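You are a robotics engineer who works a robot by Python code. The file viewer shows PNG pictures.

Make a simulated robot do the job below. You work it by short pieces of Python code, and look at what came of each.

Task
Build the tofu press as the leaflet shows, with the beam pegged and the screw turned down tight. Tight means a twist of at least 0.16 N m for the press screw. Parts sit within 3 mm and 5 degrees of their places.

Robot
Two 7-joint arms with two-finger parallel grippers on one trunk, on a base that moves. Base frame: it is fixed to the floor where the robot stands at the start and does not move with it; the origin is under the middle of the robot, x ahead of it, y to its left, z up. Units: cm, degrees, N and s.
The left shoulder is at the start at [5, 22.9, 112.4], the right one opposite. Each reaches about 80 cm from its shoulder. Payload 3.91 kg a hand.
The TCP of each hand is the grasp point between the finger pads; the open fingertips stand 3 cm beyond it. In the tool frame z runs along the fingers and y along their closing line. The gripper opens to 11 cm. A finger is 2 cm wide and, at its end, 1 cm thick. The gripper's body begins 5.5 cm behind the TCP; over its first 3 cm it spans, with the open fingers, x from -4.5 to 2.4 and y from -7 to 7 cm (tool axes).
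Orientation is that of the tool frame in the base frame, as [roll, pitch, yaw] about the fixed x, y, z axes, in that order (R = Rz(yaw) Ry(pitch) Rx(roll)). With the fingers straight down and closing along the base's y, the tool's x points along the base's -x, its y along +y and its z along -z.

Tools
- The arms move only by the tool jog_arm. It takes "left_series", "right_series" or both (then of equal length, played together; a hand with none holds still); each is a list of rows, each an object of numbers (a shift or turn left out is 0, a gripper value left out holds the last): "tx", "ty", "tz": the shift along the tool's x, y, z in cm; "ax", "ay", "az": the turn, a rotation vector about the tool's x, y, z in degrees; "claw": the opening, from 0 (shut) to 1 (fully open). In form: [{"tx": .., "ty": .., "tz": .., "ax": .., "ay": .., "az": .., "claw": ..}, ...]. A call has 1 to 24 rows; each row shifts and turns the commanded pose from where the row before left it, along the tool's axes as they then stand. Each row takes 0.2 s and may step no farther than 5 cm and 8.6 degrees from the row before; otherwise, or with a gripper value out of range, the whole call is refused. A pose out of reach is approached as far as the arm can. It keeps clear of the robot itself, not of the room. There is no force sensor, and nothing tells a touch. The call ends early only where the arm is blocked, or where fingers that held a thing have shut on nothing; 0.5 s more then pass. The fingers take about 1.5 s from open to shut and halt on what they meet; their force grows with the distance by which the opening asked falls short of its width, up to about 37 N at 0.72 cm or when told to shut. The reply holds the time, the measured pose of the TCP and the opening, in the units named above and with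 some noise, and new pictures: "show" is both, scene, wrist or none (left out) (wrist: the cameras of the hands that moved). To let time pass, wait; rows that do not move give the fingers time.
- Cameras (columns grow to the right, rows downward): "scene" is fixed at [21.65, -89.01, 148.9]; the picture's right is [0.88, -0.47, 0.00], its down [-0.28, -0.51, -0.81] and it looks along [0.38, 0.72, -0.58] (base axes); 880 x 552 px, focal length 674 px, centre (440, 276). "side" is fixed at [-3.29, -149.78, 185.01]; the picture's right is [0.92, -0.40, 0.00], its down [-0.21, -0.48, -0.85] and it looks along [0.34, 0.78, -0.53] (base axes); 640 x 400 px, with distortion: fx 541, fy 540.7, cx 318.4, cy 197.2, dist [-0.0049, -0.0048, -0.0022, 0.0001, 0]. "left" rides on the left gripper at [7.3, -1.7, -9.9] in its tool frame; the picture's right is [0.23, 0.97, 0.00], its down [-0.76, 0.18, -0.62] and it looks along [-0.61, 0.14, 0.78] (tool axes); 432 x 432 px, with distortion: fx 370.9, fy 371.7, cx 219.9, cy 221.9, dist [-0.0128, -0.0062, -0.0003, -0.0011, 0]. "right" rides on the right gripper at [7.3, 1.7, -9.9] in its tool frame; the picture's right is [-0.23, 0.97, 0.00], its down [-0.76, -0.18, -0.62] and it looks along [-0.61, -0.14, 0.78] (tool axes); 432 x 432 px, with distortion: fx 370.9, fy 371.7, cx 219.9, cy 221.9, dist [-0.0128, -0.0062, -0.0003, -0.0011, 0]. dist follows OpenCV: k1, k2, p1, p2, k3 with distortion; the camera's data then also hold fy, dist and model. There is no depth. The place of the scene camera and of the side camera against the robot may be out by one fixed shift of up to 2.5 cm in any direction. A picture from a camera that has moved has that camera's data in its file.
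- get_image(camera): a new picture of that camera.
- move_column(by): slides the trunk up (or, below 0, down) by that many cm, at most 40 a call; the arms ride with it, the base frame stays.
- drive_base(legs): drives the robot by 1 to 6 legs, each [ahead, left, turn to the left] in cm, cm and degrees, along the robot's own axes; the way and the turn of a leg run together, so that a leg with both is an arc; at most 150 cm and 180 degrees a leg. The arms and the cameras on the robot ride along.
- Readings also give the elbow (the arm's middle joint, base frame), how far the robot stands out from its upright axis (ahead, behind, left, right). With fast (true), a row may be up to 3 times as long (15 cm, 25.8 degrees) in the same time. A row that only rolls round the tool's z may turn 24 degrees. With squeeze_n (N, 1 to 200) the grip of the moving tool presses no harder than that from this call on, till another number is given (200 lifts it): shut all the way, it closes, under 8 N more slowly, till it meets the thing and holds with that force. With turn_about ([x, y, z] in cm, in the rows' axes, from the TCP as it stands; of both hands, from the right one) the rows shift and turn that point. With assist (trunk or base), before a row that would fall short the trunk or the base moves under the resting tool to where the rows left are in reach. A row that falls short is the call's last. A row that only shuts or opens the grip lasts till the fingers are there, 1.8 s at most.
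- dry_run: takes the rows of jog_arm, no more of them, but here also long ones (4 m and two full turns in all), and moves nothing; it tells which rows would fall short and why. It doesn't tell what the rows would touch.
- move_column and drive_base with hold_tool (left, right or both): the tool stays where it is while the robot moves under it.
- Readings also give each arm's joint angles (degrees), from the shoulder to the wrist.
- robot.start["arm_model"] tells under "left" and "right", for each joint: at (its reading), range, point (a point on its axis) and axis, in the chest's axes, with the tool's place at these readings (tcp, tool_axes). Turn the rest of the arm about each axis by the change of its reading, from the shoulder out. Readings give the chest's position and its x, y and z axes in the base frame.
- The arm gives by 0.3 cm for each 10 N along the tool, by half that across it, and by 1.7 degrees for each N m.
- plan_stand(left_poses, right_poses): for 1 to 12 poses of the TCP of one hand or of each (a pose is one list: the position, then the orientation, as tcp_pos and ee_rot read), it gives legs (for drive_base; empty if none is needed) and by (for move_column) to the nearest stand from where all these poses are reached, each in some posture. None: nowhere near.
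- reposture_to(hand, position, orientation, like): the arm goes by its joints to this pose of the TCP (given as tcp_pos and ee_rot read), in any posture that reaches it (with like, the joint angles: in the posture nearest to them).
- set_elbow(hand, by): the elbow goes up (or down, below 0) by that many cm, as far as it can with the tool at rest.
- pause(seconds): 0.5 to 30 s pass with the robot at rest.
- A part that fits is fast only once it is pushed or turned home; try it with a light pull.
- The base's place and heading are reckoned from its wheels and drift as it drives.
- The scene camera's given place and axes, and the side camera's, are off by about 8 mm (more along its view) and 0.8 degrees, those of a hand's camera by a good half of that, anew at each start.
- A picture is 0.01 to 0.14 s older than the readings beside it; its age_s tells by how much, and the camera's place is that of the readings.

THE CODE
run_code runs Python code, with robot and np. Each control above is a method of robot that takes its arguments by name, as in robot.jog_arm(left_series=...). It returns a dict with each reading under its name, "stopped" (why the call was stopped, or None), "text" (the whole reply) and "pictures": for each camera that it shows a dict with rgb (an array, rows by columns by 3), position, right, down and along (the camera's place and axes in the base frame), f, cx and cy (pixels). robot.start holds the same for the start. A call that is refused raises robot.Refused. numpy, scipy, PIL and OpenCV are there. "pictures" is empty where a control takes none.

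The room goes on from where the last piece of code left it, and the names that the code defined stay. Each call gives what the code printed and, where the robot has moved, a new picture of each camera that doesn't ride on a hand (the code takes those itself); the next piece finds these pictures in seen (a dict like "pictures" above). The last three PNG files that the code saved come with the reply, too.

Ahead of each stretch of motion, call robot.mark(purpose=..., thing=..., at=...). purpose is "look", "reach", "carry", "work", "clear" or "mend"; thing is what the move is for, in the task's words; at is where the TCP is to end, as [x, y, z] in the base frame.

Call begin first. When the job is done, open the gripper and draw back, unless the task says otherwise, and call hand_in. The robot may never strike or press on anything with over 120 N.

Request:
begin()

```text
The code runs in /workdir/runs/start0.
t: 0.0
left_tcp_pos: [31.54, 47.27, 105.33]
left_ee_rot: [179.9, 0.1, 179.9]
left_width: 11.01
left_joint angles: [111.3, -14.1, 87.4, 110.8, 67.9, 89.8, 82.8]
left_elbow: [33.45, 17.28, 123.62]
right_tcp_pos: [31.36, -15.98, 112.32]
right_ee_rot: [180.0, 0.0, -179.9]
right_width: 11.0
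right_joint angles: [100.4, 42.7, -61.1, 121.8, -62.4, 115.2, -92.7]
right_elbow: [28.67, -42.73, 117.73]
trunk travel left (down, up): [-34.4, 15.9]
robot x, y, heading: [-0.02, -0.25, -0.1]
stands out: [39.6, 29.5, 54.3, 49.6]
chest position: [-0.06, -0.01, 112.42]
chest axes: [[1.0, 0.0, 0.0], [0.0, 1.0, 0.0], [0.0, 0.0, 1.0]]
at 0 s; pictures: scene, side
```

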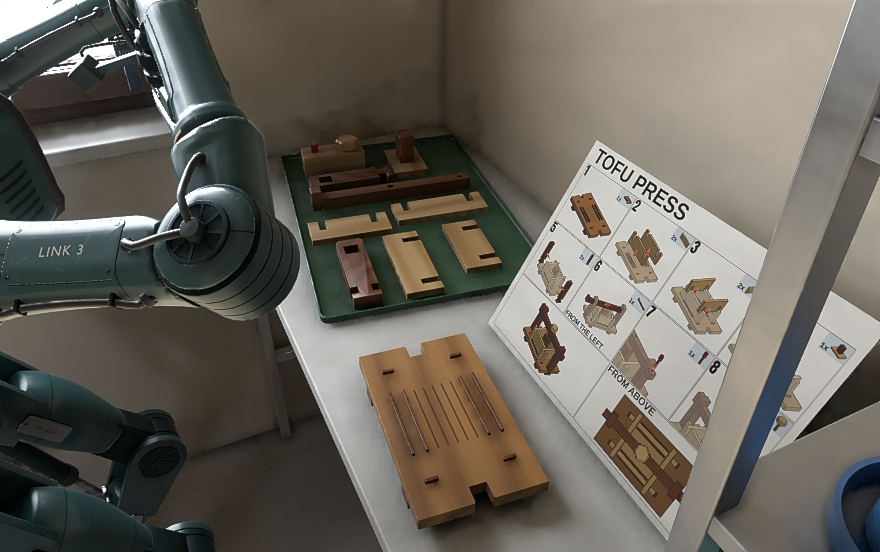

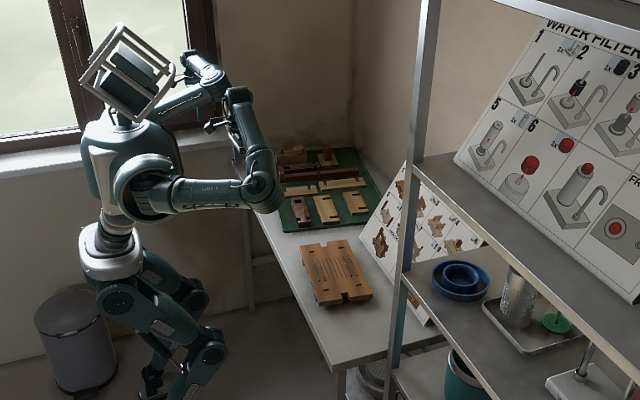

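```python
from PIL import Image
import cv2, pprint
print(robot.start.keys())
pprint.pprint(robot.start['arm_model'])
P={}
for c in ['scene','side','left','right']:
    r=robot.get_image(camera=c)
    P[c]=r['pictures'][c]
    print(c,{k:v for k,v in P[c].items() if k!='rgb'})
    Image.fromarray(P[c]['rgb']).save(f'{c}0.png')
def zoom(p,box,s,name):
    im=Image.fromarray(p['rgb'] if isinstance(p,dict) else p).crop(box)
    im=im.resize((int(im.width*s),int(im.height*s)),Image.LANCZOS); im.save(name)
zoom(P['scene'],(480,130,880,552),3,'z1.png')
print([m for m in dir(robot) if not m.startswith('_')])
```

```text
dict_keys(['stopped', 'text', 't', 'left_tcp_pos', 'left_ee_rot', 'left_width', 'left_joint angles', 'left_elbow', 'right_tcp_pos', 'right_ee_rot', 'right_width', 'right_joint angles', 'right_elbow', 'trunk travel left (down, up)', 'robot x, y, heading', 'stands out', 'chest position', 'chest axes', 'pictures', 'arm_model'])
{'left': {'at': [111.33, -14.12, 87.37, 110.78, 67.92, 89.81, 82.77],
          'axis': [[0.0, -1.0, 0.0],
                   [-0.3638, 0.0, 0.9315],
                   [-0.9033, 0.244, -0.3528],
                   [-0.3738, -0.0446, 0.9264],
                   [0.1238, -0.9923, 0.0022],
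                   [-0.9923, -0.1238, -0.0006],
                   [-0.0005, -0.0011, 1.0]],
          'point': [[5.0, 16.46, 0.0],
                    [5.0, 22.9, 0.0],
                    [13.4, 20.63, 3.28],
                    [33.42, 17.27, 11.2],
                    [34.07, 27.03, 11.93],
                    [31.55, 47.27, 11.88],
                    [31.55, 47.28, 6.38]],
          'range': [[-66.0, 170.0],
                    [-23.0, 147.0],
                    [-147.0, 147.0],
                    [2.0, 144.0],
                    [-164.0, 164.0],
                    [-115.0, 115.0],
                    [-172.0, 172.0]],
          'slides': [False, False, False, False, False, False, False],
          'tcp': [31.56, 47.3, -7.12],
          'tool_axes': [[-1.0, 0.0021, -0.0005],
                        [0.0021, 1.0, 0.0011],
                        [0.0005, 0.0011, -1.0]]},
 'right': {'at': [100.41, 42.71, -61.12, 121.78, -62.38, 115.16, -92.65],
           'axis': [[0.0, -1.0, 0.0],
                    [0.1808, 0.0, -0.9835],
                    [0.7226, -0.6783, 0.1328],
                    [-0.4805, -0.3549, 0.802],
                    [0.0418, 0.9042, 0.4251],
                    [-0.9989, 0.0462, 0.0],
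                    [0.0, 0.0, -1.0]],
           'point': [[5.0, -16.46, 0.0],
                     [5.0, -22.9, 0.0],
                     [11.72, -29.21, 1.24],
                     [28.4, -42.64, 5.28],
                     [30.55, -34.44, 10.2],
                     [31.4, -15.99, 18.88],
                     [31.4, -15.99, 13.38]],
           'range': [[-66.0, 170.0],
                     [-23.0, 147.0],
                     [-147.0, 147.0],
                     [2.0, 144.0],
                     [-164.0, 164.0],
                     [-115.0, 115.0],
                     [-172.0, 172.0]],
           'slides': [False, False, False, False, False, False, False],
           'tcp': [31.4, -15.99, -0.12],
           'tool_axes': [[-1.0, -0.0001, 0.0],
                         [-0.0001, 1.0, 0.0],
                         [0.0, 0.0, -1.0]]}}
scene {'position': array([ 21.65, -89.01, 148.9 ]), 'right': array([ 0.8813, -0.4726,  0.    ]), 'down': array([-0.2761, -0.5148, -0.8116]), 'along': array([ 0.3836,  0.7153, -0.5842]), 'f': 674.0, 'cx': 440.0, 'cy': 276.0, 'age_s': 0.015}
side {'position': array([  -3.29, -149.78,  185.01]), 'right': array([ 0.9166, -0.3998,  0.    ]), 'down': array([-0.2111, -0.4839, -0.8493]), 'along': array([ 0.3396,  0.7785, -0.5279]), 'f': 541.0, 'cx': 318.4, 'cy': 197.2, 'fy': 540.7, 'dist': array([-0.0049, -0.0048, -0.0022,  0.0001,  0.    ]), 'model': 'radial', 'age_s': 0.023}
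left {'position': array([ 24.28,  45.56, 115.27]), 'right': array([-0.2246,  0.9744,  0.001 ]), 'down': array([0.7618, 0.1749, 0.6238]), 'along': array([ 0.6077,  0.1408, -0.7816]), 'f': 370.9, 'cx': 219.9, 'cy': 221.9, 'fy': 371.7, 'dist': array([-0.0128, -0.0062, -0.0003, -0.0011,  0.    ]), 'model': 'radial', 'age_s': 0.048}
right {'position': array([ 24.18, -14.35, 122.13]), 'right': array([2.270e-01, 9.739e-01, 2.000e-04]), 'down': array([ 0.7625, -0.1778,  0.622 ]), 'along': array([ 0.6058, -0.1411, -0.7829]), 'f': 370.9, 'cx': 219.9, 'cy': 221.9, 'fy': 371.7, 'dist': array([-0.0128, -0.0062, -0.0003, -0.0011,  0.    ]), 'model': 'radial', 'age_s': 0.042}
['Refused', 'start']
at 0 s; pictures: left0.png, right0.png, z1.png
```

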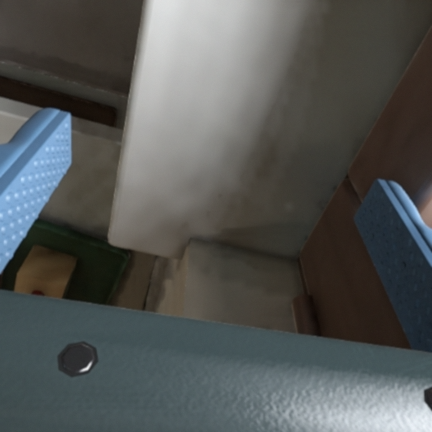

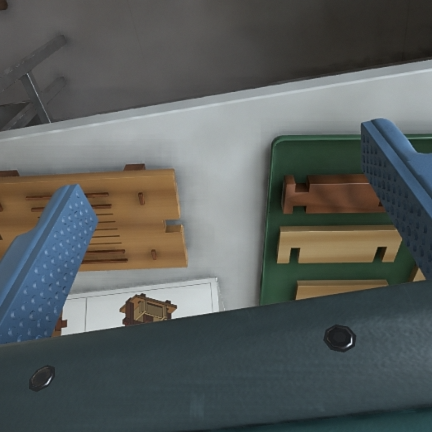

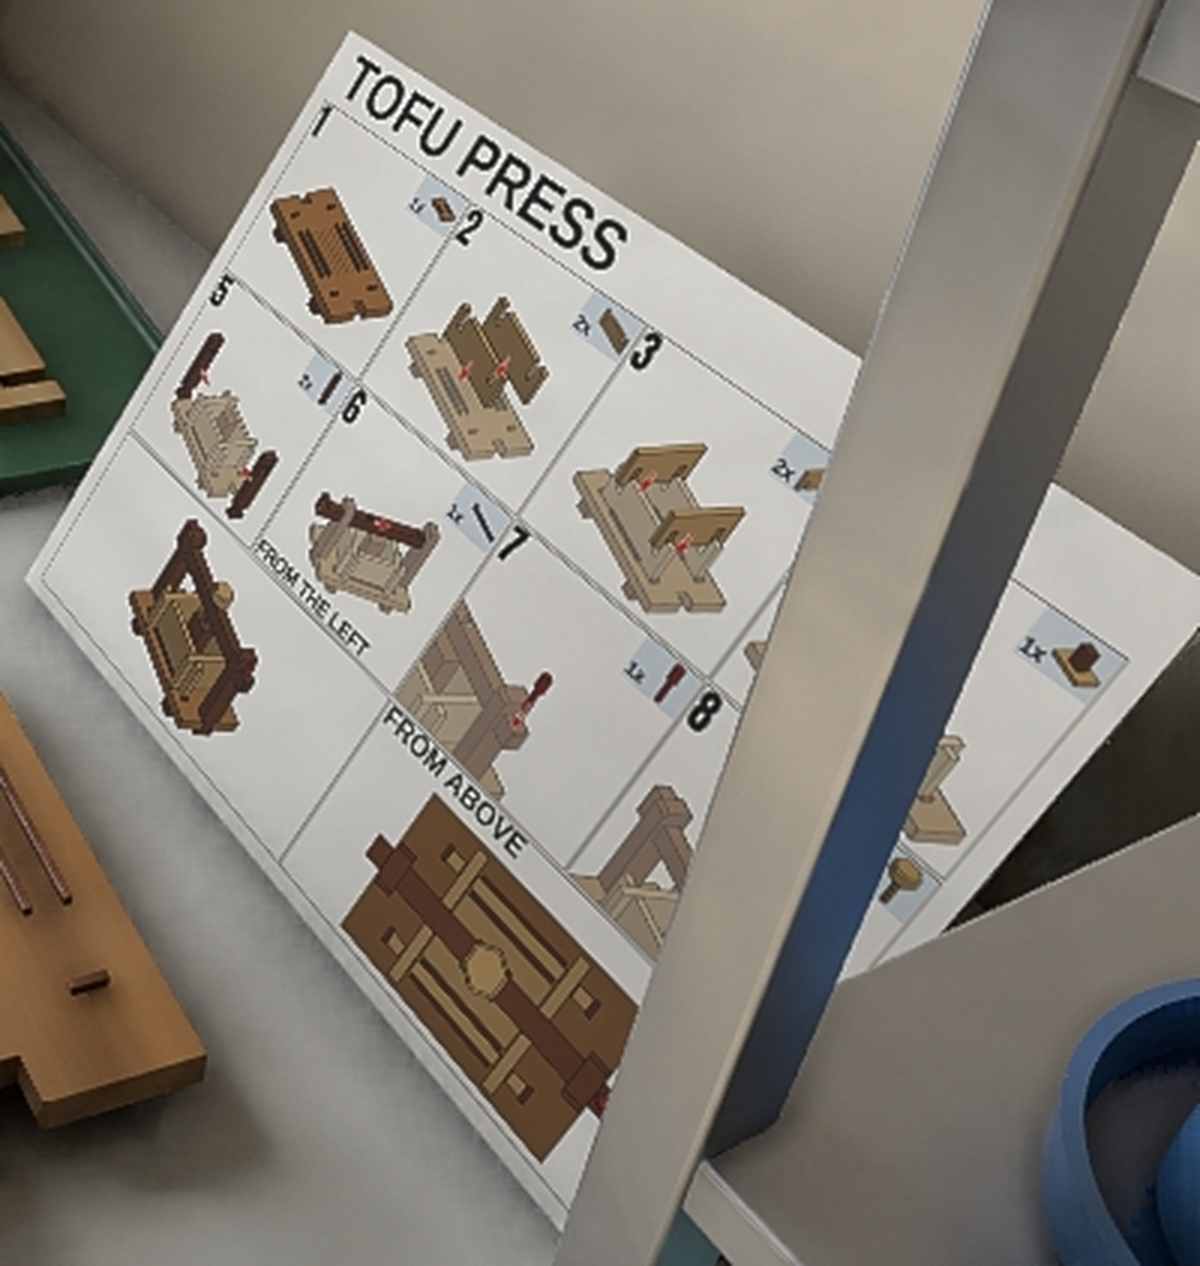

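```python
def grab(c,n=4):
    ps=[robot.get_image(camera=c)['pictures'][c] for i in range(n)]
    p=dict(ps[-1])
    p['rgb']=np.clip(np.mean([q['rgb'].astype(float) for q in ps],0)+.5,0,255).astype(np.uint8)
    for k in ['position','right','down','along']:
        p[k]=np.mean([q[k] for q in ps],0)
    return p
S0=grab('scene',8); D0=grab('side',8)
src=np.float32([[597,141],[886,326],[690,575],[488,323]])
# lower right: intersection
def inter(a,b,c,d):
    l1=np.cross([*a,1],[*b,1]);l2=np.cross([*c,1],[*d,1]);p=np.cross(l1,l2);return p[:2]/p[2]
tr=inter((597,141),(832,291),(880,339),(795,440)); br=inter((488,323),(668,540),(880,339),(795,440))
print(tr,br)
src=np.float32([[597,141],tr,br,[488,323]])
H=cv2.getPerspectiveTransform(src,np.float32([[0,0],[1600,0],[1600,1300],[0,1300]]))
Image.fromarray(cv2.warpPerspective(S0['rgb'],H,(1600,1300),flags=cv2.INTER_CUBIC)).save('leaf.png')
zoom(S0,(270,110,550,330),5,'z1.png')
zoom(S0,(340,320,570,540),5,'z2.png')
```

```text
[889.50527614 327.70549541] [689.26580205 565.6371058 ]
at 0 s; pictures: leaf.png, z1.png, z2.png
```

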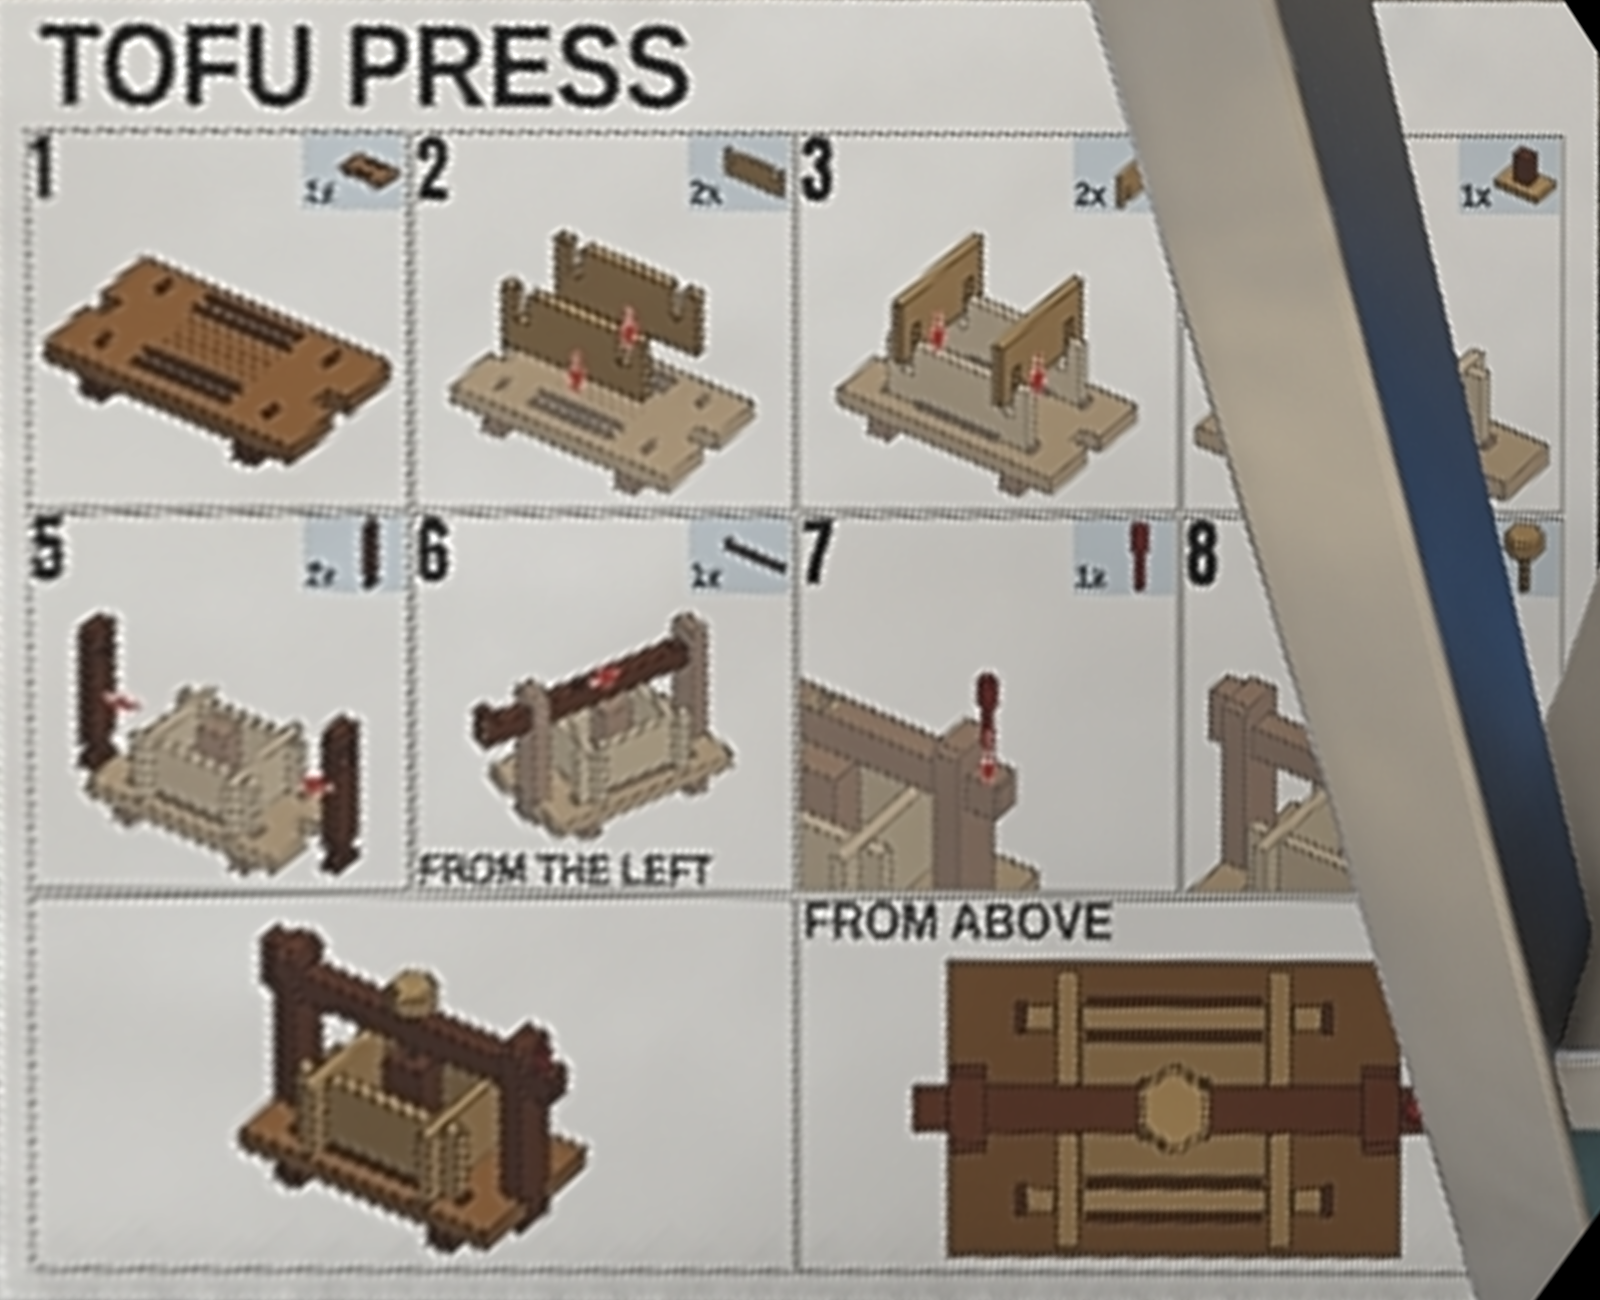

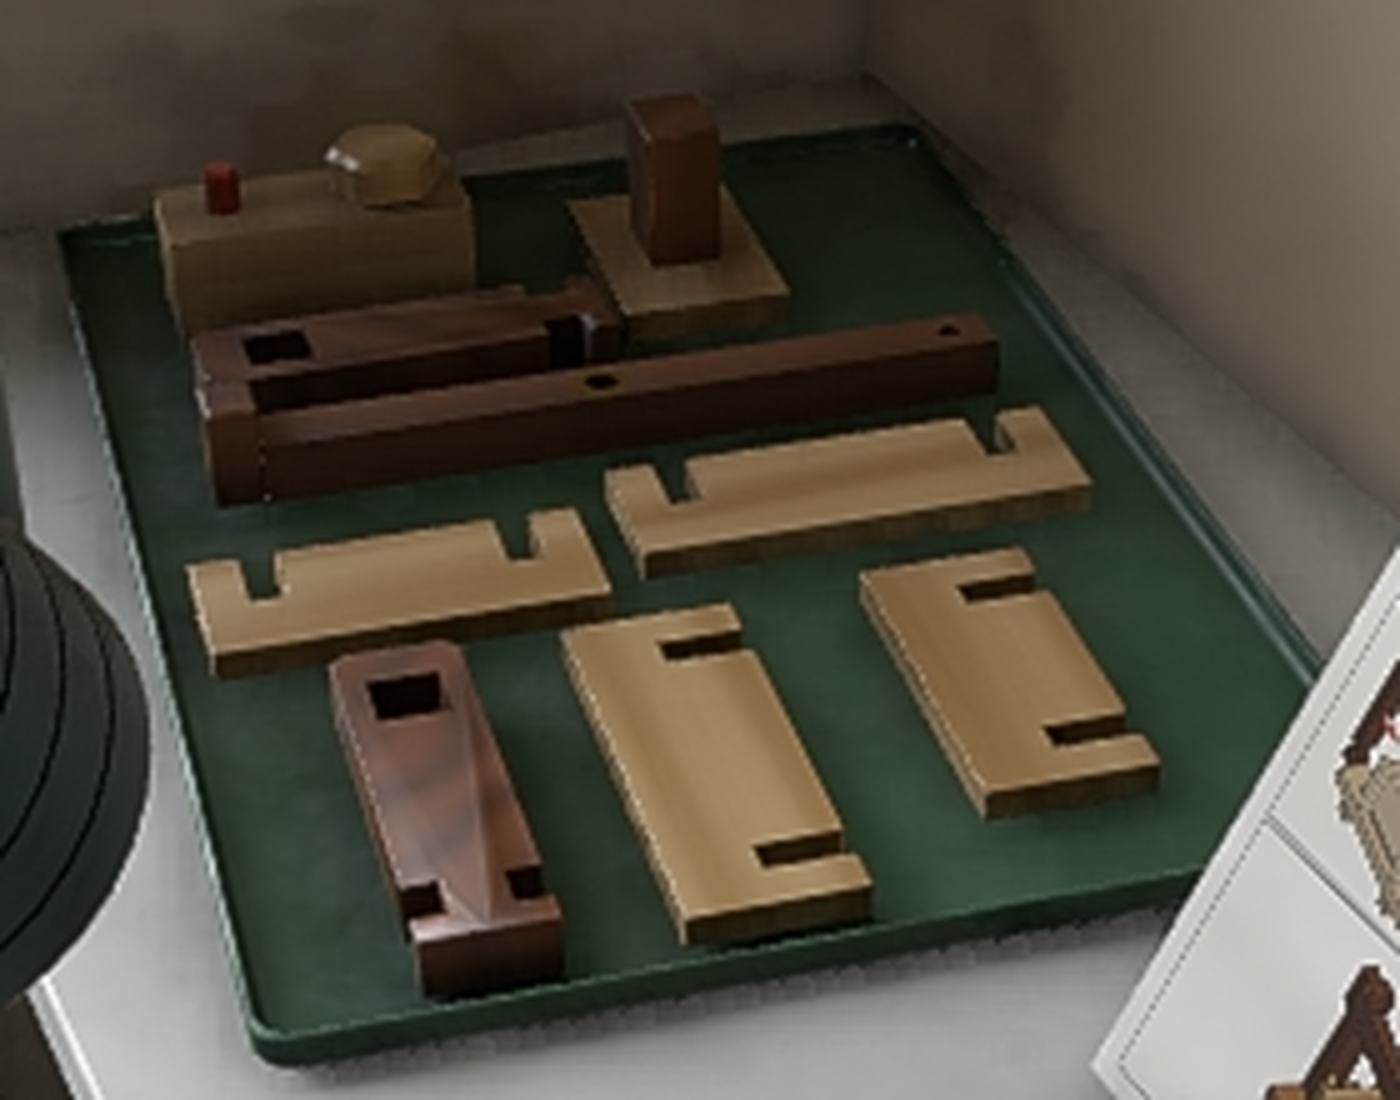

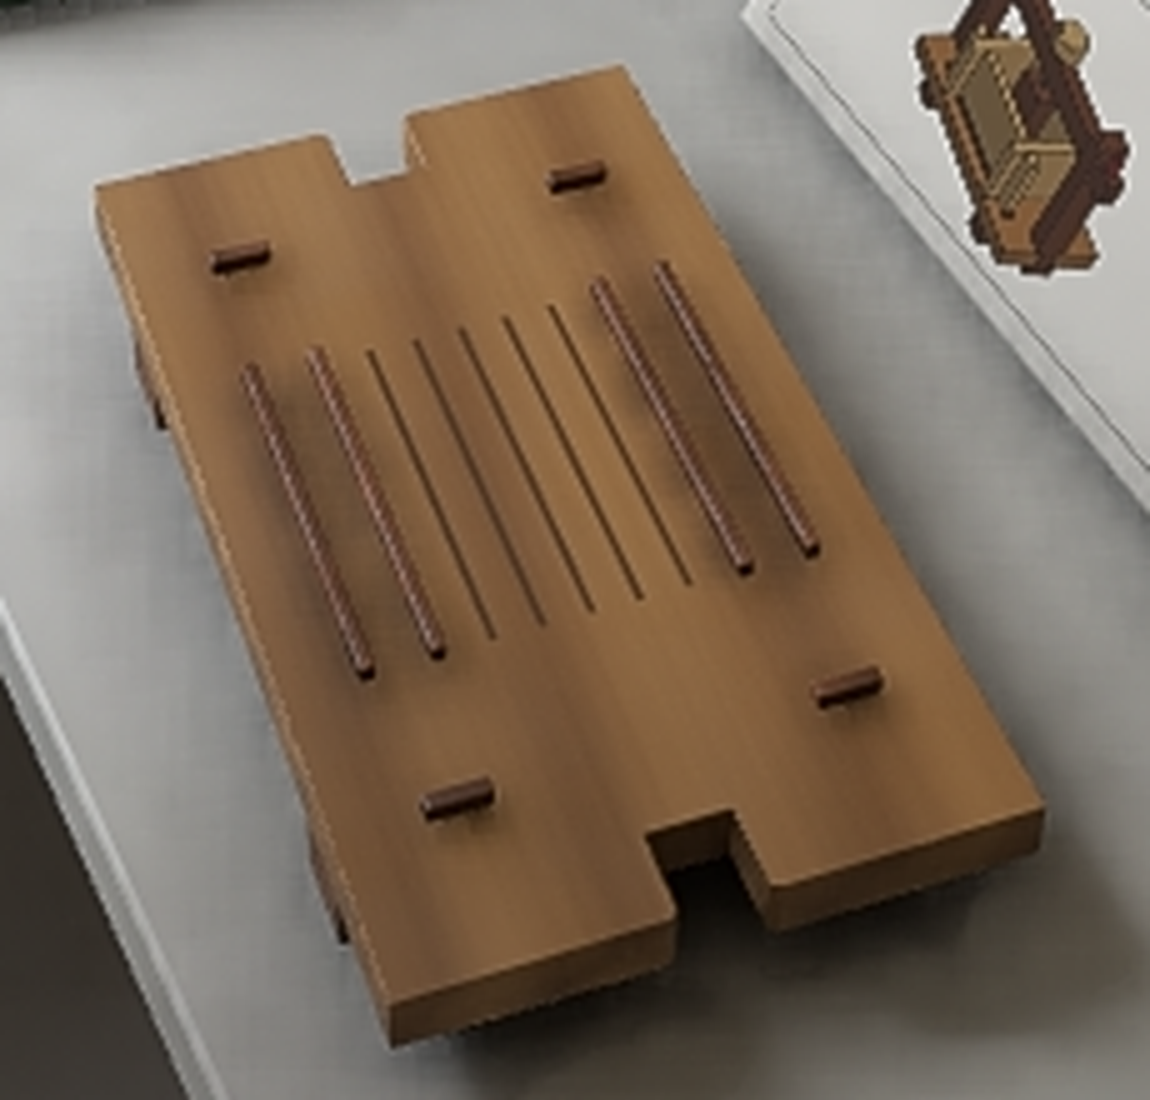

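```python
from scipy.spatial.transform import Rotation as Rot
from scipy.optimize import least_squares
np.set_printoptions(precision=2,suppress=True,linewidth=150)
def Kd(p):
    K=np.array([[p['f'],0,p['cx']],[0,p.get('fy',p['f']),p['cy']],[0,0,1.]])
    return K,np.array(p.get('dist',np.zeros(5)),float)
def camR(p):
    M=np.array([p['right'],p['down'],p['along']],float)
    u,s,vt=np.linalg.svd(M); return u@vt
def ray(p,uv):
    K,d=Kd(p)
    n=cv2.undistortPoints(np.array(uv,float).reshape(-1,1,2),K,d).reshape(-1,2)
    v=np.c_[n,np.ones(len(n))]@camR(p)
    v/=np.linalg.norm(v,axis=1)[:,None]
    return v if np.ndim(uv)>1 else v[0]
def proj(p,X):
    K,d=Kd(p); X=np.array(X,float)
    Xc=(X.reshape(-1,3)-p['position'])@camR(p).T
    uv=cv2.projectPoints(Xc,np.zeros(3),np.zeros(3),K,d)[0].reshape(-1,2)
    return uv if X.ndim>1 else uv[0]
def onz(p,uv,z):
    v=ray(p,uv); o=np.array(p['position'])
    return o+v*((z-o[2])/v[...,2])[...,None]
def tri(obs):
    A=np.zeros((3,3));b=np.zeros(3)
    for p,uv in obs:
        v=ray(p,uv);M=np.eye(3)-np.outer(v,v);A+=M;b+=M@p['position']
    X=np.linalg.solve(A,b)
    return X,[np.round(proj(p,X)-uv,1) for p,uv in obs]
R0=grab('right',8); L0=grab('left',8)
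zoom(R0,(0,110,432,340),4,'z1.png')
zoom(D0,(260,130,450,340),6,'z2.png')
print(tri([(S0,(359.4,357.5)),(R0,(175,169))]))
print(tri([(S0,(464.8,333)),(R0,(188,264))]))
print(tri([(S0,(406,294)),(R0,(280,231))]))
```

```text
(array([ 43.85, -23.98,  86.21]), [array([-1.5,  1.4]), array([0.8, 2.4])])
(array([ 58.72, -26.69,  86.29]), [array([-2.1,  3. ]), array([1.3, 3.6])])
(array([ 55.9 , -13.7 ,  85.75]), [array([-1.1,  1.6]), array([0.9, 2.2])])
at 0 s; pictures: z1.png, z2.png
```

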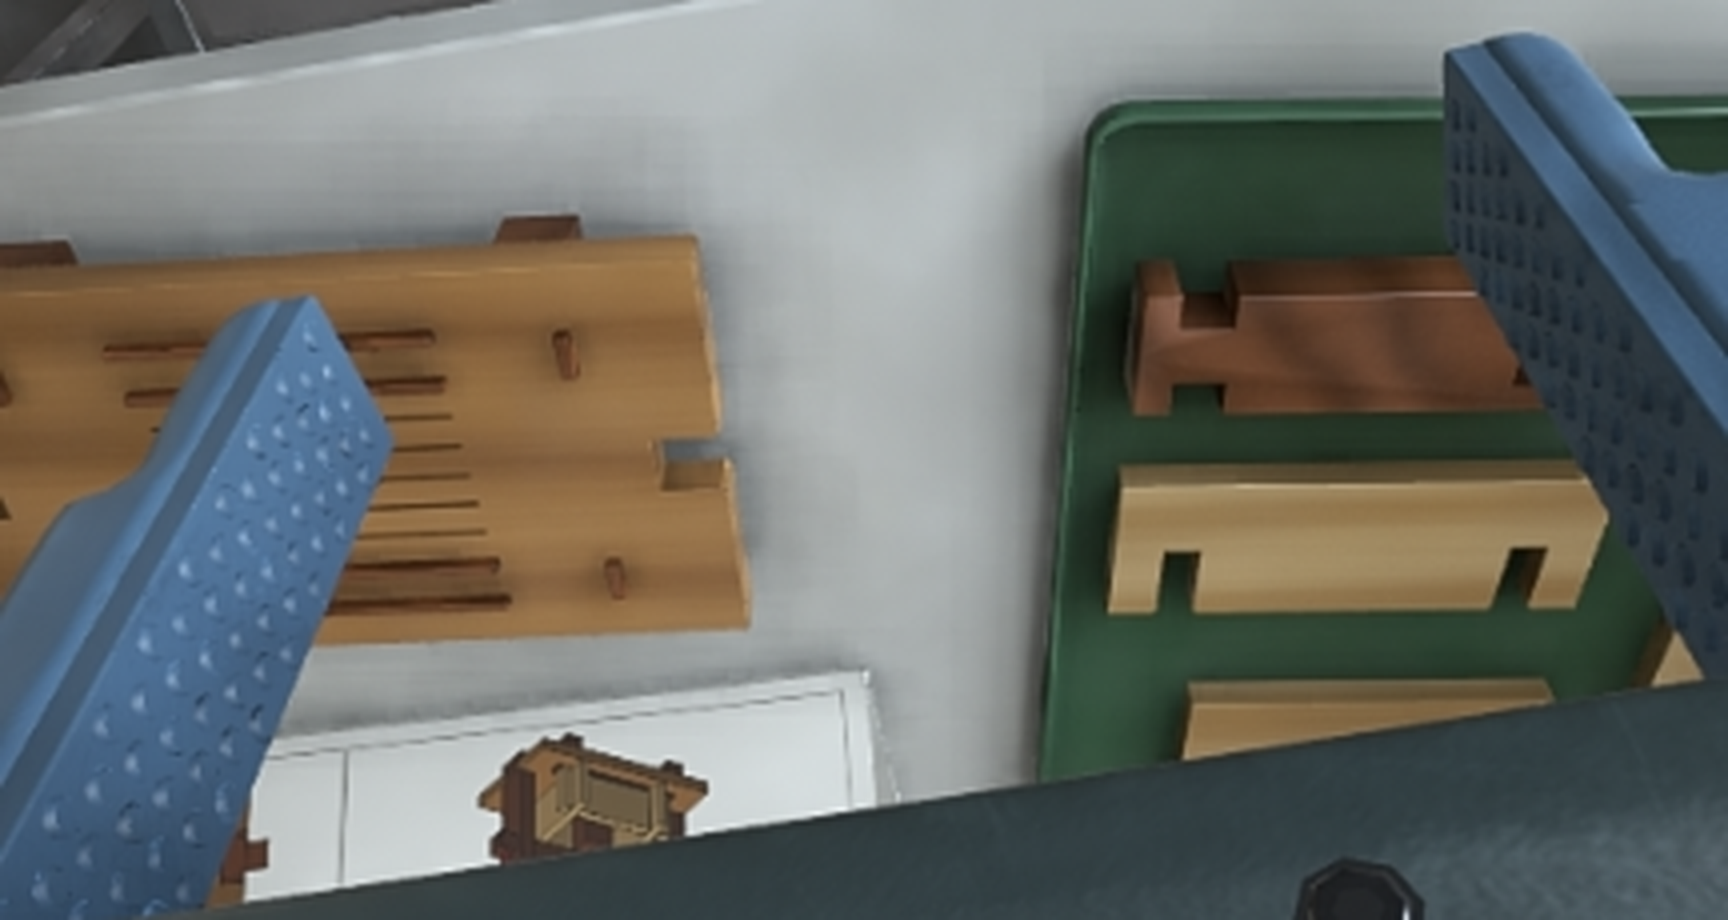

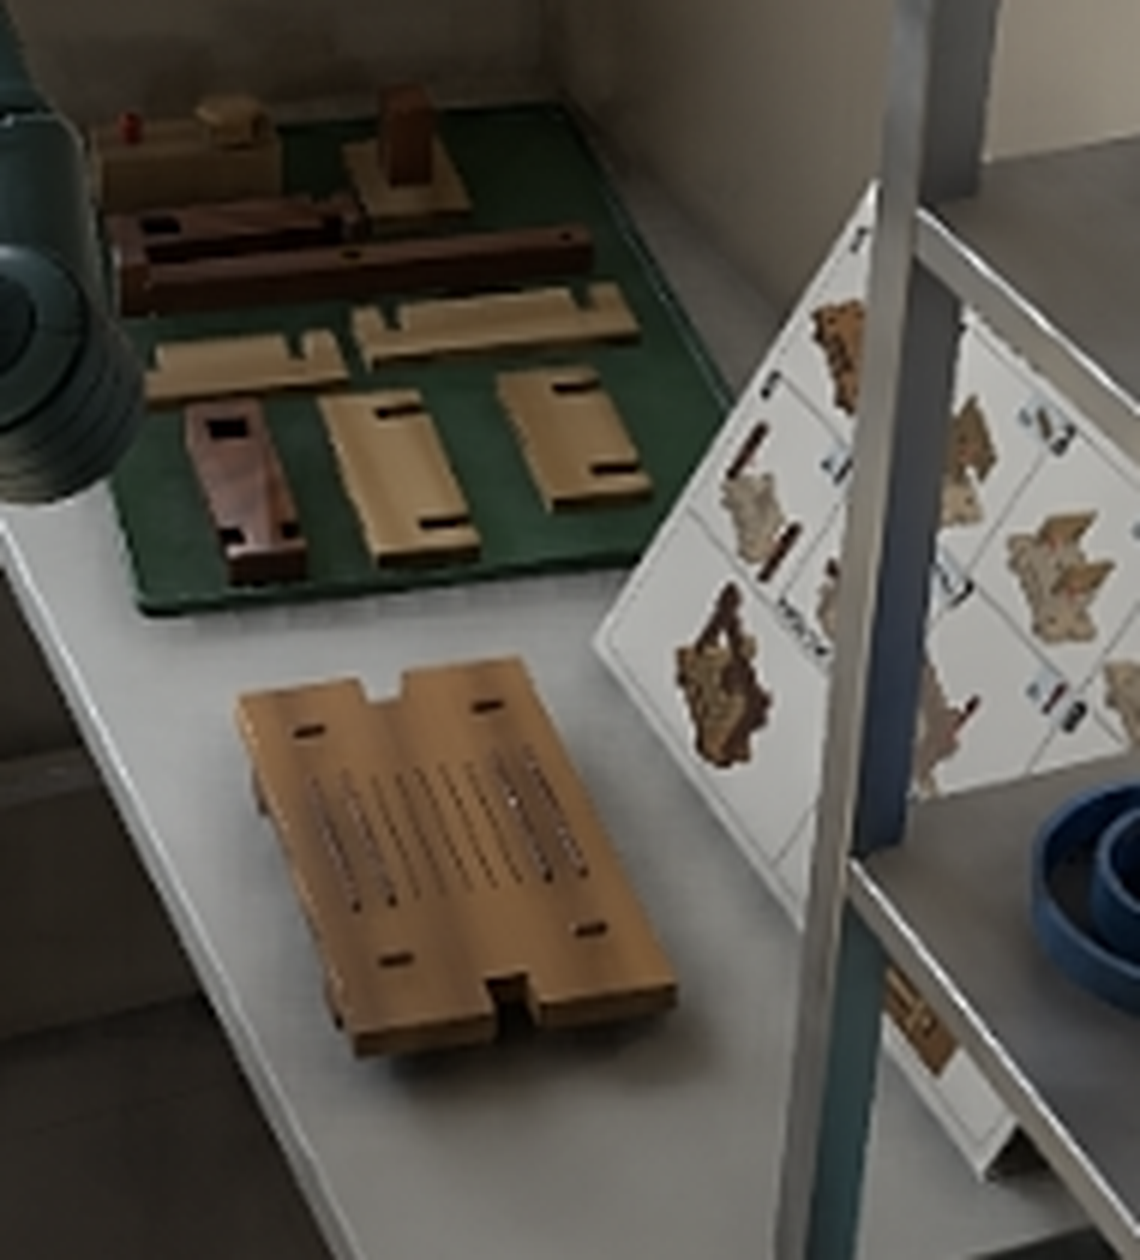

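```python
def Z(box,s): return lambda u,v:(box[0]+u/s,box[1]+v/s)
zt=Z((270,110),5); zb=Z((340,320),5); zr=Z((0,110),4); zs=Z((260,130),6)
pairs={'bFL':(zb(95,188),zr(699,260),zs(237,697)),'bFR':(zb(624,63),zr(751,627),zs(521,657)),
'n1':(zb(328,134),zr(722,433),zs(358,678)),'n2':(zb(407,116),zr(732,487),zs(403,671)),
'stopFL':(zb(240,252),zr(568,360),zs(310,729)),'stopFR':(zb(577,172),zr(617,583),zs(487,705)),
'lw1a':(zt(682,918),zr(1120,487),zs(376,554)),'lw1b':(zt(872,884),zr(1108,614),zs(480,543)),
'lw1c':(zt(740,623),zr(1578,606),zs(423,403)),
'post1a':(zt(418,942),zr(1143,294),zs(229,555)),'post1b':(zt(563,917),zr(1134,415),zs(306,547)),
'ew1a':(zt(986,795),zr(1190,702),zs(551,497)),'ew1b':(zt(860,573),zr(1555,702),zs(496,375)),
'leaf':((488.3,323),zr(869,680),zs(592,641)),
}
for k,(a,b,c) in pairs.items():
    print(k,tri([(S0,a),(R0,b)]),tri([(D0,c),(R0,b)]))
```

```text
bFL (array([ 44.02, -24.14,  86.56]), [array([ 0.3, -0.3]), array([-0.2, -0.5])]) (array([ 45.11, -24.78,  84.15]), [array([ 0.7, -0.6]), array([-0.6, -2.3])])
bFR (array([ 58.76, -26.77,  86.56]), [array([-1.5,  2.2]), array([1. , 2.6])]) (array([ 59.99, -27.53,  84.28]), [array([ 0.6, -0.8]), array([-0.7, -2.2])])
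n1 (array([ 50.3 , -25.3 ,  86.54]), [array([-0.8,  1. ]), array([0.5, 1.4])]) (array([ 51.36, -25.96,  84.33]), [array([ 0.6, -0.6]), array([-0.6, -2. ])])
n2 (array([ 52.54, -25.64,  86.47]), [array([-1. ,  1.3]), array([0.6, 1.7])]) (array([ 53.71, -26.32,  84.29]), [array([ 0.5, -0.5]), array([-0.5, -1.5])])
stopFL (array([ 46.2 , -28.72,  86.98]), [array([-0.1,  0.1]), array([0. , 0.1])]) (array([ 47.18, -29.55,  84.84]), [array([ 0.8, -0.6]), array([-0.7, -2.4])])
stopFR (array([ 55.29, -30.35,  86.94]), [array([-1.2,  1.5]), array([0.7, 1.9])]) (array([ 56.29, -31.21,  84.85]), [array([ 0.8, -0.9]), array([-0.8, -2.6])])
lw1a (array([ 55.97, -13.71,  85.82]), [array([-1.1,  1.6]), array([0.9, 2.1])]) (array([ 57.81, -13.78,  82.75]), [array([ 0.6, -0.8]), array([-0.8, -2.2])])
lw1b (array([ 61.97, -14.82,  85.59]), [array([-1.4,  2.3]), array([1.2, 2.8])]) (array([ 63.65, -15.03,  82.79]), [array([ 0.7, -1. ]), array([-1. , -2.7])])
lw1c (array([65.53,  1.3 , 85.29]), [array([-0.8,  1.7]), array([1.2, 2.2])]) (array([68.24,  2.3 , 81.42]), [array([ 1. , -1.9]), array([-2.5, -4.7])])
post1a (array([ 47.97, -12.22,  86.92]), [array([-0.8,  0.9]), array([0.5, 1.5])]) (array([ 49.64, -12.09,  83.73]), [array([ 0.5, -0.4]), array([-0.5, -1.6])])
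post1b (array([ 52.37, -12.97,  86.73]), [array([-0.9,  1.2]), array([0.7, 1.8])]) (array([ 53.97, -12.96,  83.78]), [array([ 0.7, -0.8]), array([-0.9, -2.6])])
ew1a (array([ 67.44, -12.44,  85.54]), [array([-1.5,  3.1]), array([1.6, 3.6])]) (array([ 69.26, -12.54,  82.82]), [array([ 0.5, -0.9]), array([-0.9, -2. ])])
ew1b (array([69.83,  0.57, 86.19]), [array([-1.3,  3.2]), array([2.1, 3.9])]) (array([72.52,  1.36, 82.63]), [array([ 0.6, -1.3]), array([-1.7, -3. ])])
leaf (array([ 64.53, -24.06,  84.21]), [array([-0.8,  1.4]), array([0.6, 1.5])]) (array([ 65.85, -24.67,  81.92]), [array([ 0.9, -1.3]), array([-1.1, -3.2])])
at 0 s; pictures: none, as the robot has not moved
```

```python
pts={'LW1':([(562,634),(733,603),(872,884),(682,918)],85.5),
'EW1':([(860,573),(1024,547),(1160,760),(986,795)],85.5),
'EW2':([(186,564),(576,508),(612,592),(215,657)],85.5),
'LW2':([(604,470),(1040,406),(1092,484),(646,555)],85.5),
'P1':([(329,660),(458,642),(563,917),(418,942)],86.7),
'P2':([(192,333),(594,277),(622,325),(207,386)],86.7),
'beam':([(258,417),(980,313),(999,339),(266,447)],86.7),
'fol':([(565,202),(725,184),(790,292),(622,316)],85.5),
'folb':([(626,99),(697,92),(719,132),(646,141)],91.5),
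'hold':([(155,192),(455,160),(472,203),(170,243)],89.5),
'peg':([(221,168)],91.5),'knob':([(385,145)],92),
'tray':([(58,232),(915,122),(1420,830),(262,1052)],85)}
for k,(q,z) in pts.items():
    X=onz(S0,[zt(*a) for a in q],z)
    print(k,X[:,:2].round(1).tolist(),np.linalg.norm(X-np.roll(X,-1,0),axis=1), X.mean(0))
X=onz(S0,[zb(95,188),zb(624,63),zb(1046,806),zb(391,1003)],86.5);print(X,np.linalg.norm(X-np.roll(X,-1,0),axis=1))
print('leaf top',tri([(S0,(597,141)),(D0,zs(877,180))]))
print('leaf bottom',onz(S0,[(488,323),(689,565)],83.5))
print('table',onz(S0,[(275,308),(385,551),(443,125),(270,157)],83), onz(D0,[(330,366),(445,340)],81))
print('shelf post',tri([(S0,(712,516)),(D0,(402,273))]))
# top-down map
def topview(p,z,x0,x1,y0,y1,s):
    xs=np.arange(x1,x0,-1/s); ys=np.arange(y1,y0,-1/s)
    Y,X=np.meshgrid(ys,xs)
    uv=proj(p,np.c_[X.ravel(),Y.ravel(),np.full(X.size,z)]).reshape(*X.shape,2).astype(np.float32)-0.5
    return cv2.remap(p['rgb'],uv[...,0],uv[...,1],cv2.INTER_CUBIC)
im=topview(S0,85.5,25,105,-75,55,12)
for x in range(30,105,10): cv2.line(im,(0,(105-x)*12),(2000,(105-x)*12),(255,255,0),1); cv2.putText(im,str(x),(0,(105-x)*12),0,.5,(255,255,0))
for y in range(-70,55,10): cv2.line(im,((55-y)*12,0),((55-y)*12,2000),(255,255,0),1); cv2.putText(im,str(y),((55-y)*12,15),0,.5,(255,255,0))
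Image.fromarray(im).save('z1.png')
```

```text
LW1 [[59.9, 3.7], [66.1, 2.7], [62.5, -14.3], [56.5, -13.0]] [ 6.28 17.41  6.17 17.14] [61.27 -5.21 85.5 ]
EW1 [[71.1, 2.4], [77.2, 1.2], [74.2, -12.7], [68.1, -11.8]] [ 6.25 14.24  6.17 14.48] [72.66 -5.23 85.5 ]
EW2 [[49.9, 14.5], [64.0, 11.5], [62.7, 5.5], [48.7, 8.1]] [14.41  6.15 14.18  6.51] [56.32  9.87 85.5 ]
LW2 [[66.1, 13.6], [83.2, 10.1], [81.8, 3.9], [64.8, 7.2]] [17.46  6.3  17.28  6.49] [73.98  8.69 85.5 ]
P1 [[51.6, 4.2], [55.9, 3.2], [52.6, -12.7], [48.3, -11.8]] [ 4.42 16.25  4.47 16.35] [52.08 -4.27 86.7 ]
P2 [[55.4, 29.3], [71.6, 26.2], [70.8, 21.8], [54.5, 24.8]] [16.43  4.47 16.57  4.59] [63.06 25.55 86.7 ]
beam [[55.3, 21.5], [83.9, 16.0], [83.4, 13.7], [54.8, 19.2]] [29.07  2.34 29.14  2.41] [69.37 17.6  86.7 ]
fol [[74.4, 35.6], [81.4, 34.0], [79.1, 23.4], [72.1, 24.7]] [ 7.14 10.85  7.17 11.19] [76.75 29.43 85.5 ]
folb [[75.8, 31.7], [78.7, 31.0], [77.7, 26.9], [74.7, 27.5]] [3.02 4.16 3.07 4.32] [76.73 29.28 91.5 ]
hold [[56.7, 36.6], [68.7, 33.6], [67.7, 29.5], [55.7, 31.8]] [12.38  4.28 12.25  4.92] [62.22 32.86 89.5 ]
peg [[58.6, 33.2]] [0.] [58.59 33.24 91.5 ]
knob [[64.8, 31.1]] [0.] [64.83 31.13 92.  ]
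tray [[54.4, 44.2], [92.5, 36.8], [79.9, -19.5], [42.9, -12.5]] [38.83 57.68 37.72 57.84] [67.41 12.25 85.  ]
[[ 43.98 -24.11  86.5 ]
 [ 59.23 -26.39  86.5 ]
 [ 54.85 -52.83  86.5 ]
 [ 39.75 -50.4   86.5 ]] [15.41 26.8  15.3  26.62]
leaf top (array([ 76.47, -29.97, 111.74]), [array([ 4.9, 13.1]), array([-2. , -5.6])])
leaf bottom [[ 65.24 -23.11  83.5 ]
 [ 63.1  -66.56  83.5 ]]
table [[ 38.02  -3.66  83.  ]
 [ 35.98 -49.86  83.  ]
 [ 95.25  46.69  83.  ]
 [ 53.05  49.31  83.  ]] [[ 35.13 -68.74  81.  ]
 [ 65.58 -72.89  81.  ]]
shelf post (array([ 50.03, -73.72, 109.44]), [array([-4.9,  5.2]), array([ 1.6, -1.5])])
at 0 s; pictures: z1.png
```

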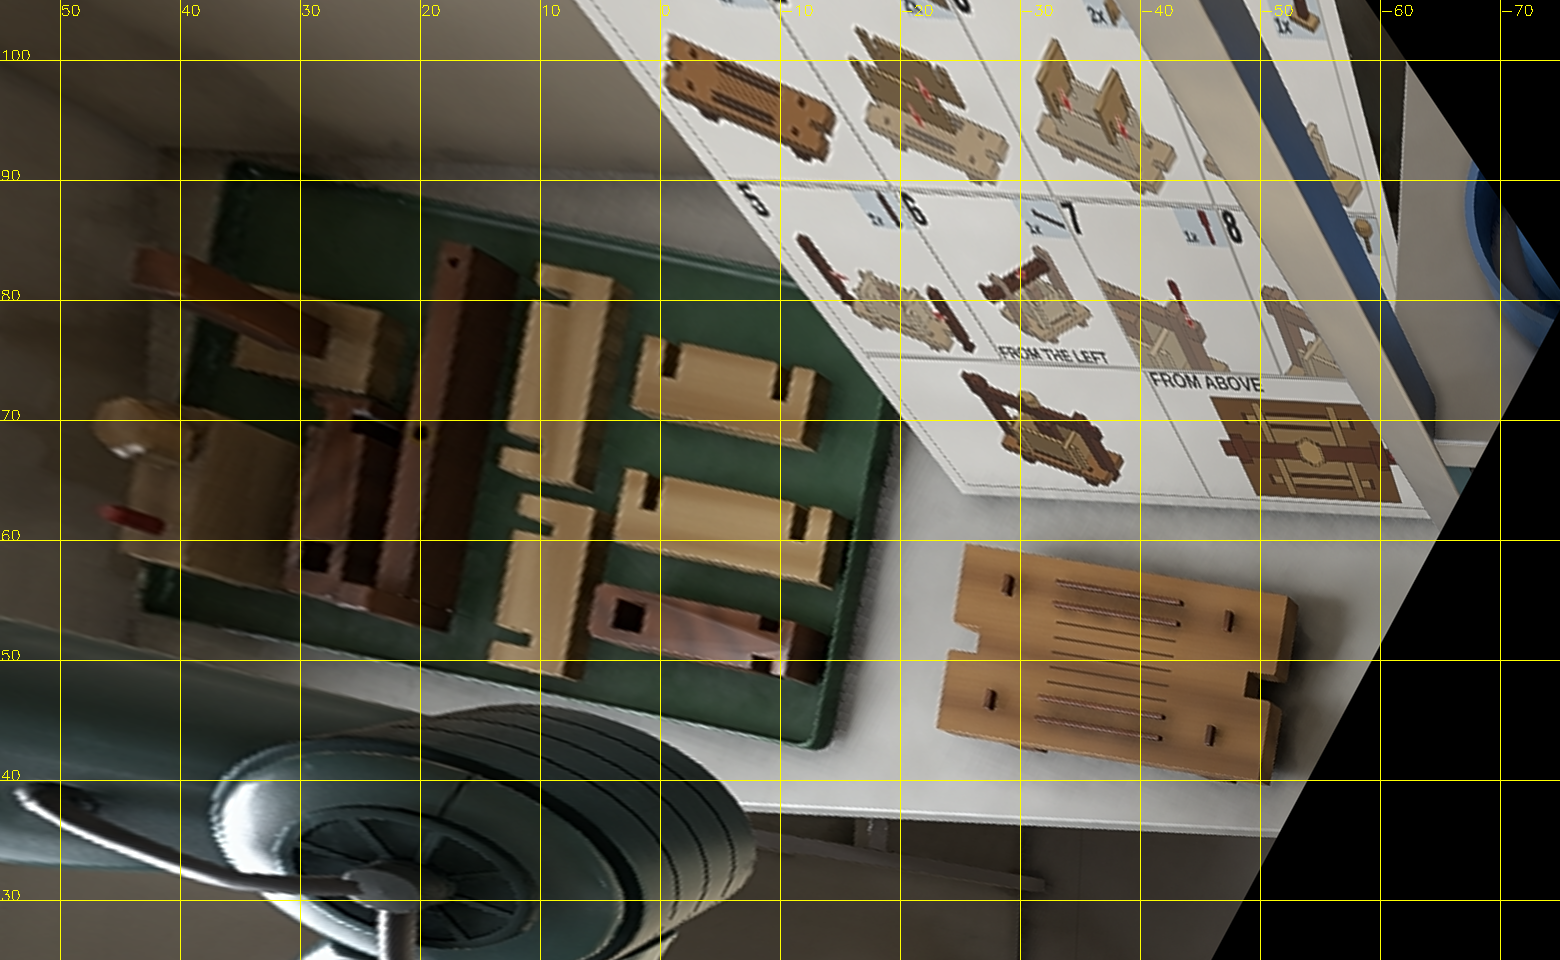

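```python
rs=[robot.get_image(camera='right') for i in range(10)]
print(rs[0].keys()); print(rs[0]['text'])
for k in ['left_tcp_pos','left_ee_rot','right_tcp_pos','right_ee_rot','right_joint angles','robot x, y, heading','chest position','right_width']:
    if k in rs[0]:
        a=np.array([r[k] for r in rs]); 
        if 'rot' in k: a=(a+90)%360-90
        print(k,a.mean(0),np.round(a.std(0),3).tolist())
print(np.array([r['pictures']['right']['position'] for r in rs]))
print('knee',tri([(S0,(158,455)),(D0,(209,358))]))
print('reveal',tri([(L0,(110,240)),(D0,(236,150))]))
zoom(D0,(60,20,380,400),3.5,'z1.png')
```

```text
dict_keys(['stopped', 'text', 'taken', 'pictures'])
taken
[[ 24.18 -14.35 122.13]
 [ 24.18 -14.35 122.13]
 [ 24.18 -14.35 122.13]
 [ 24.18 -14.35 122.13]
 [ 24.18 -14.35 122.13]
 [ 24.18 -14.35 122.13]
 [ 24.18 -14.35 122.13]
 [ 24.18 -14.35 122.13]
 [ 24.18 -14.35 122.13]
 [ 24.18 -14.35 122.13]]
knee (array([ 13.8 , -26.27,  67.44]), [array([ 6.5, 92.1]), array([ -1.6, -40.8])])
reveal (array([45.67, 40.58, 88.95]), [array([  0.7, -29.4]), array([ 4. , -5.2])])
at 0 s; pictures: z1.png
```

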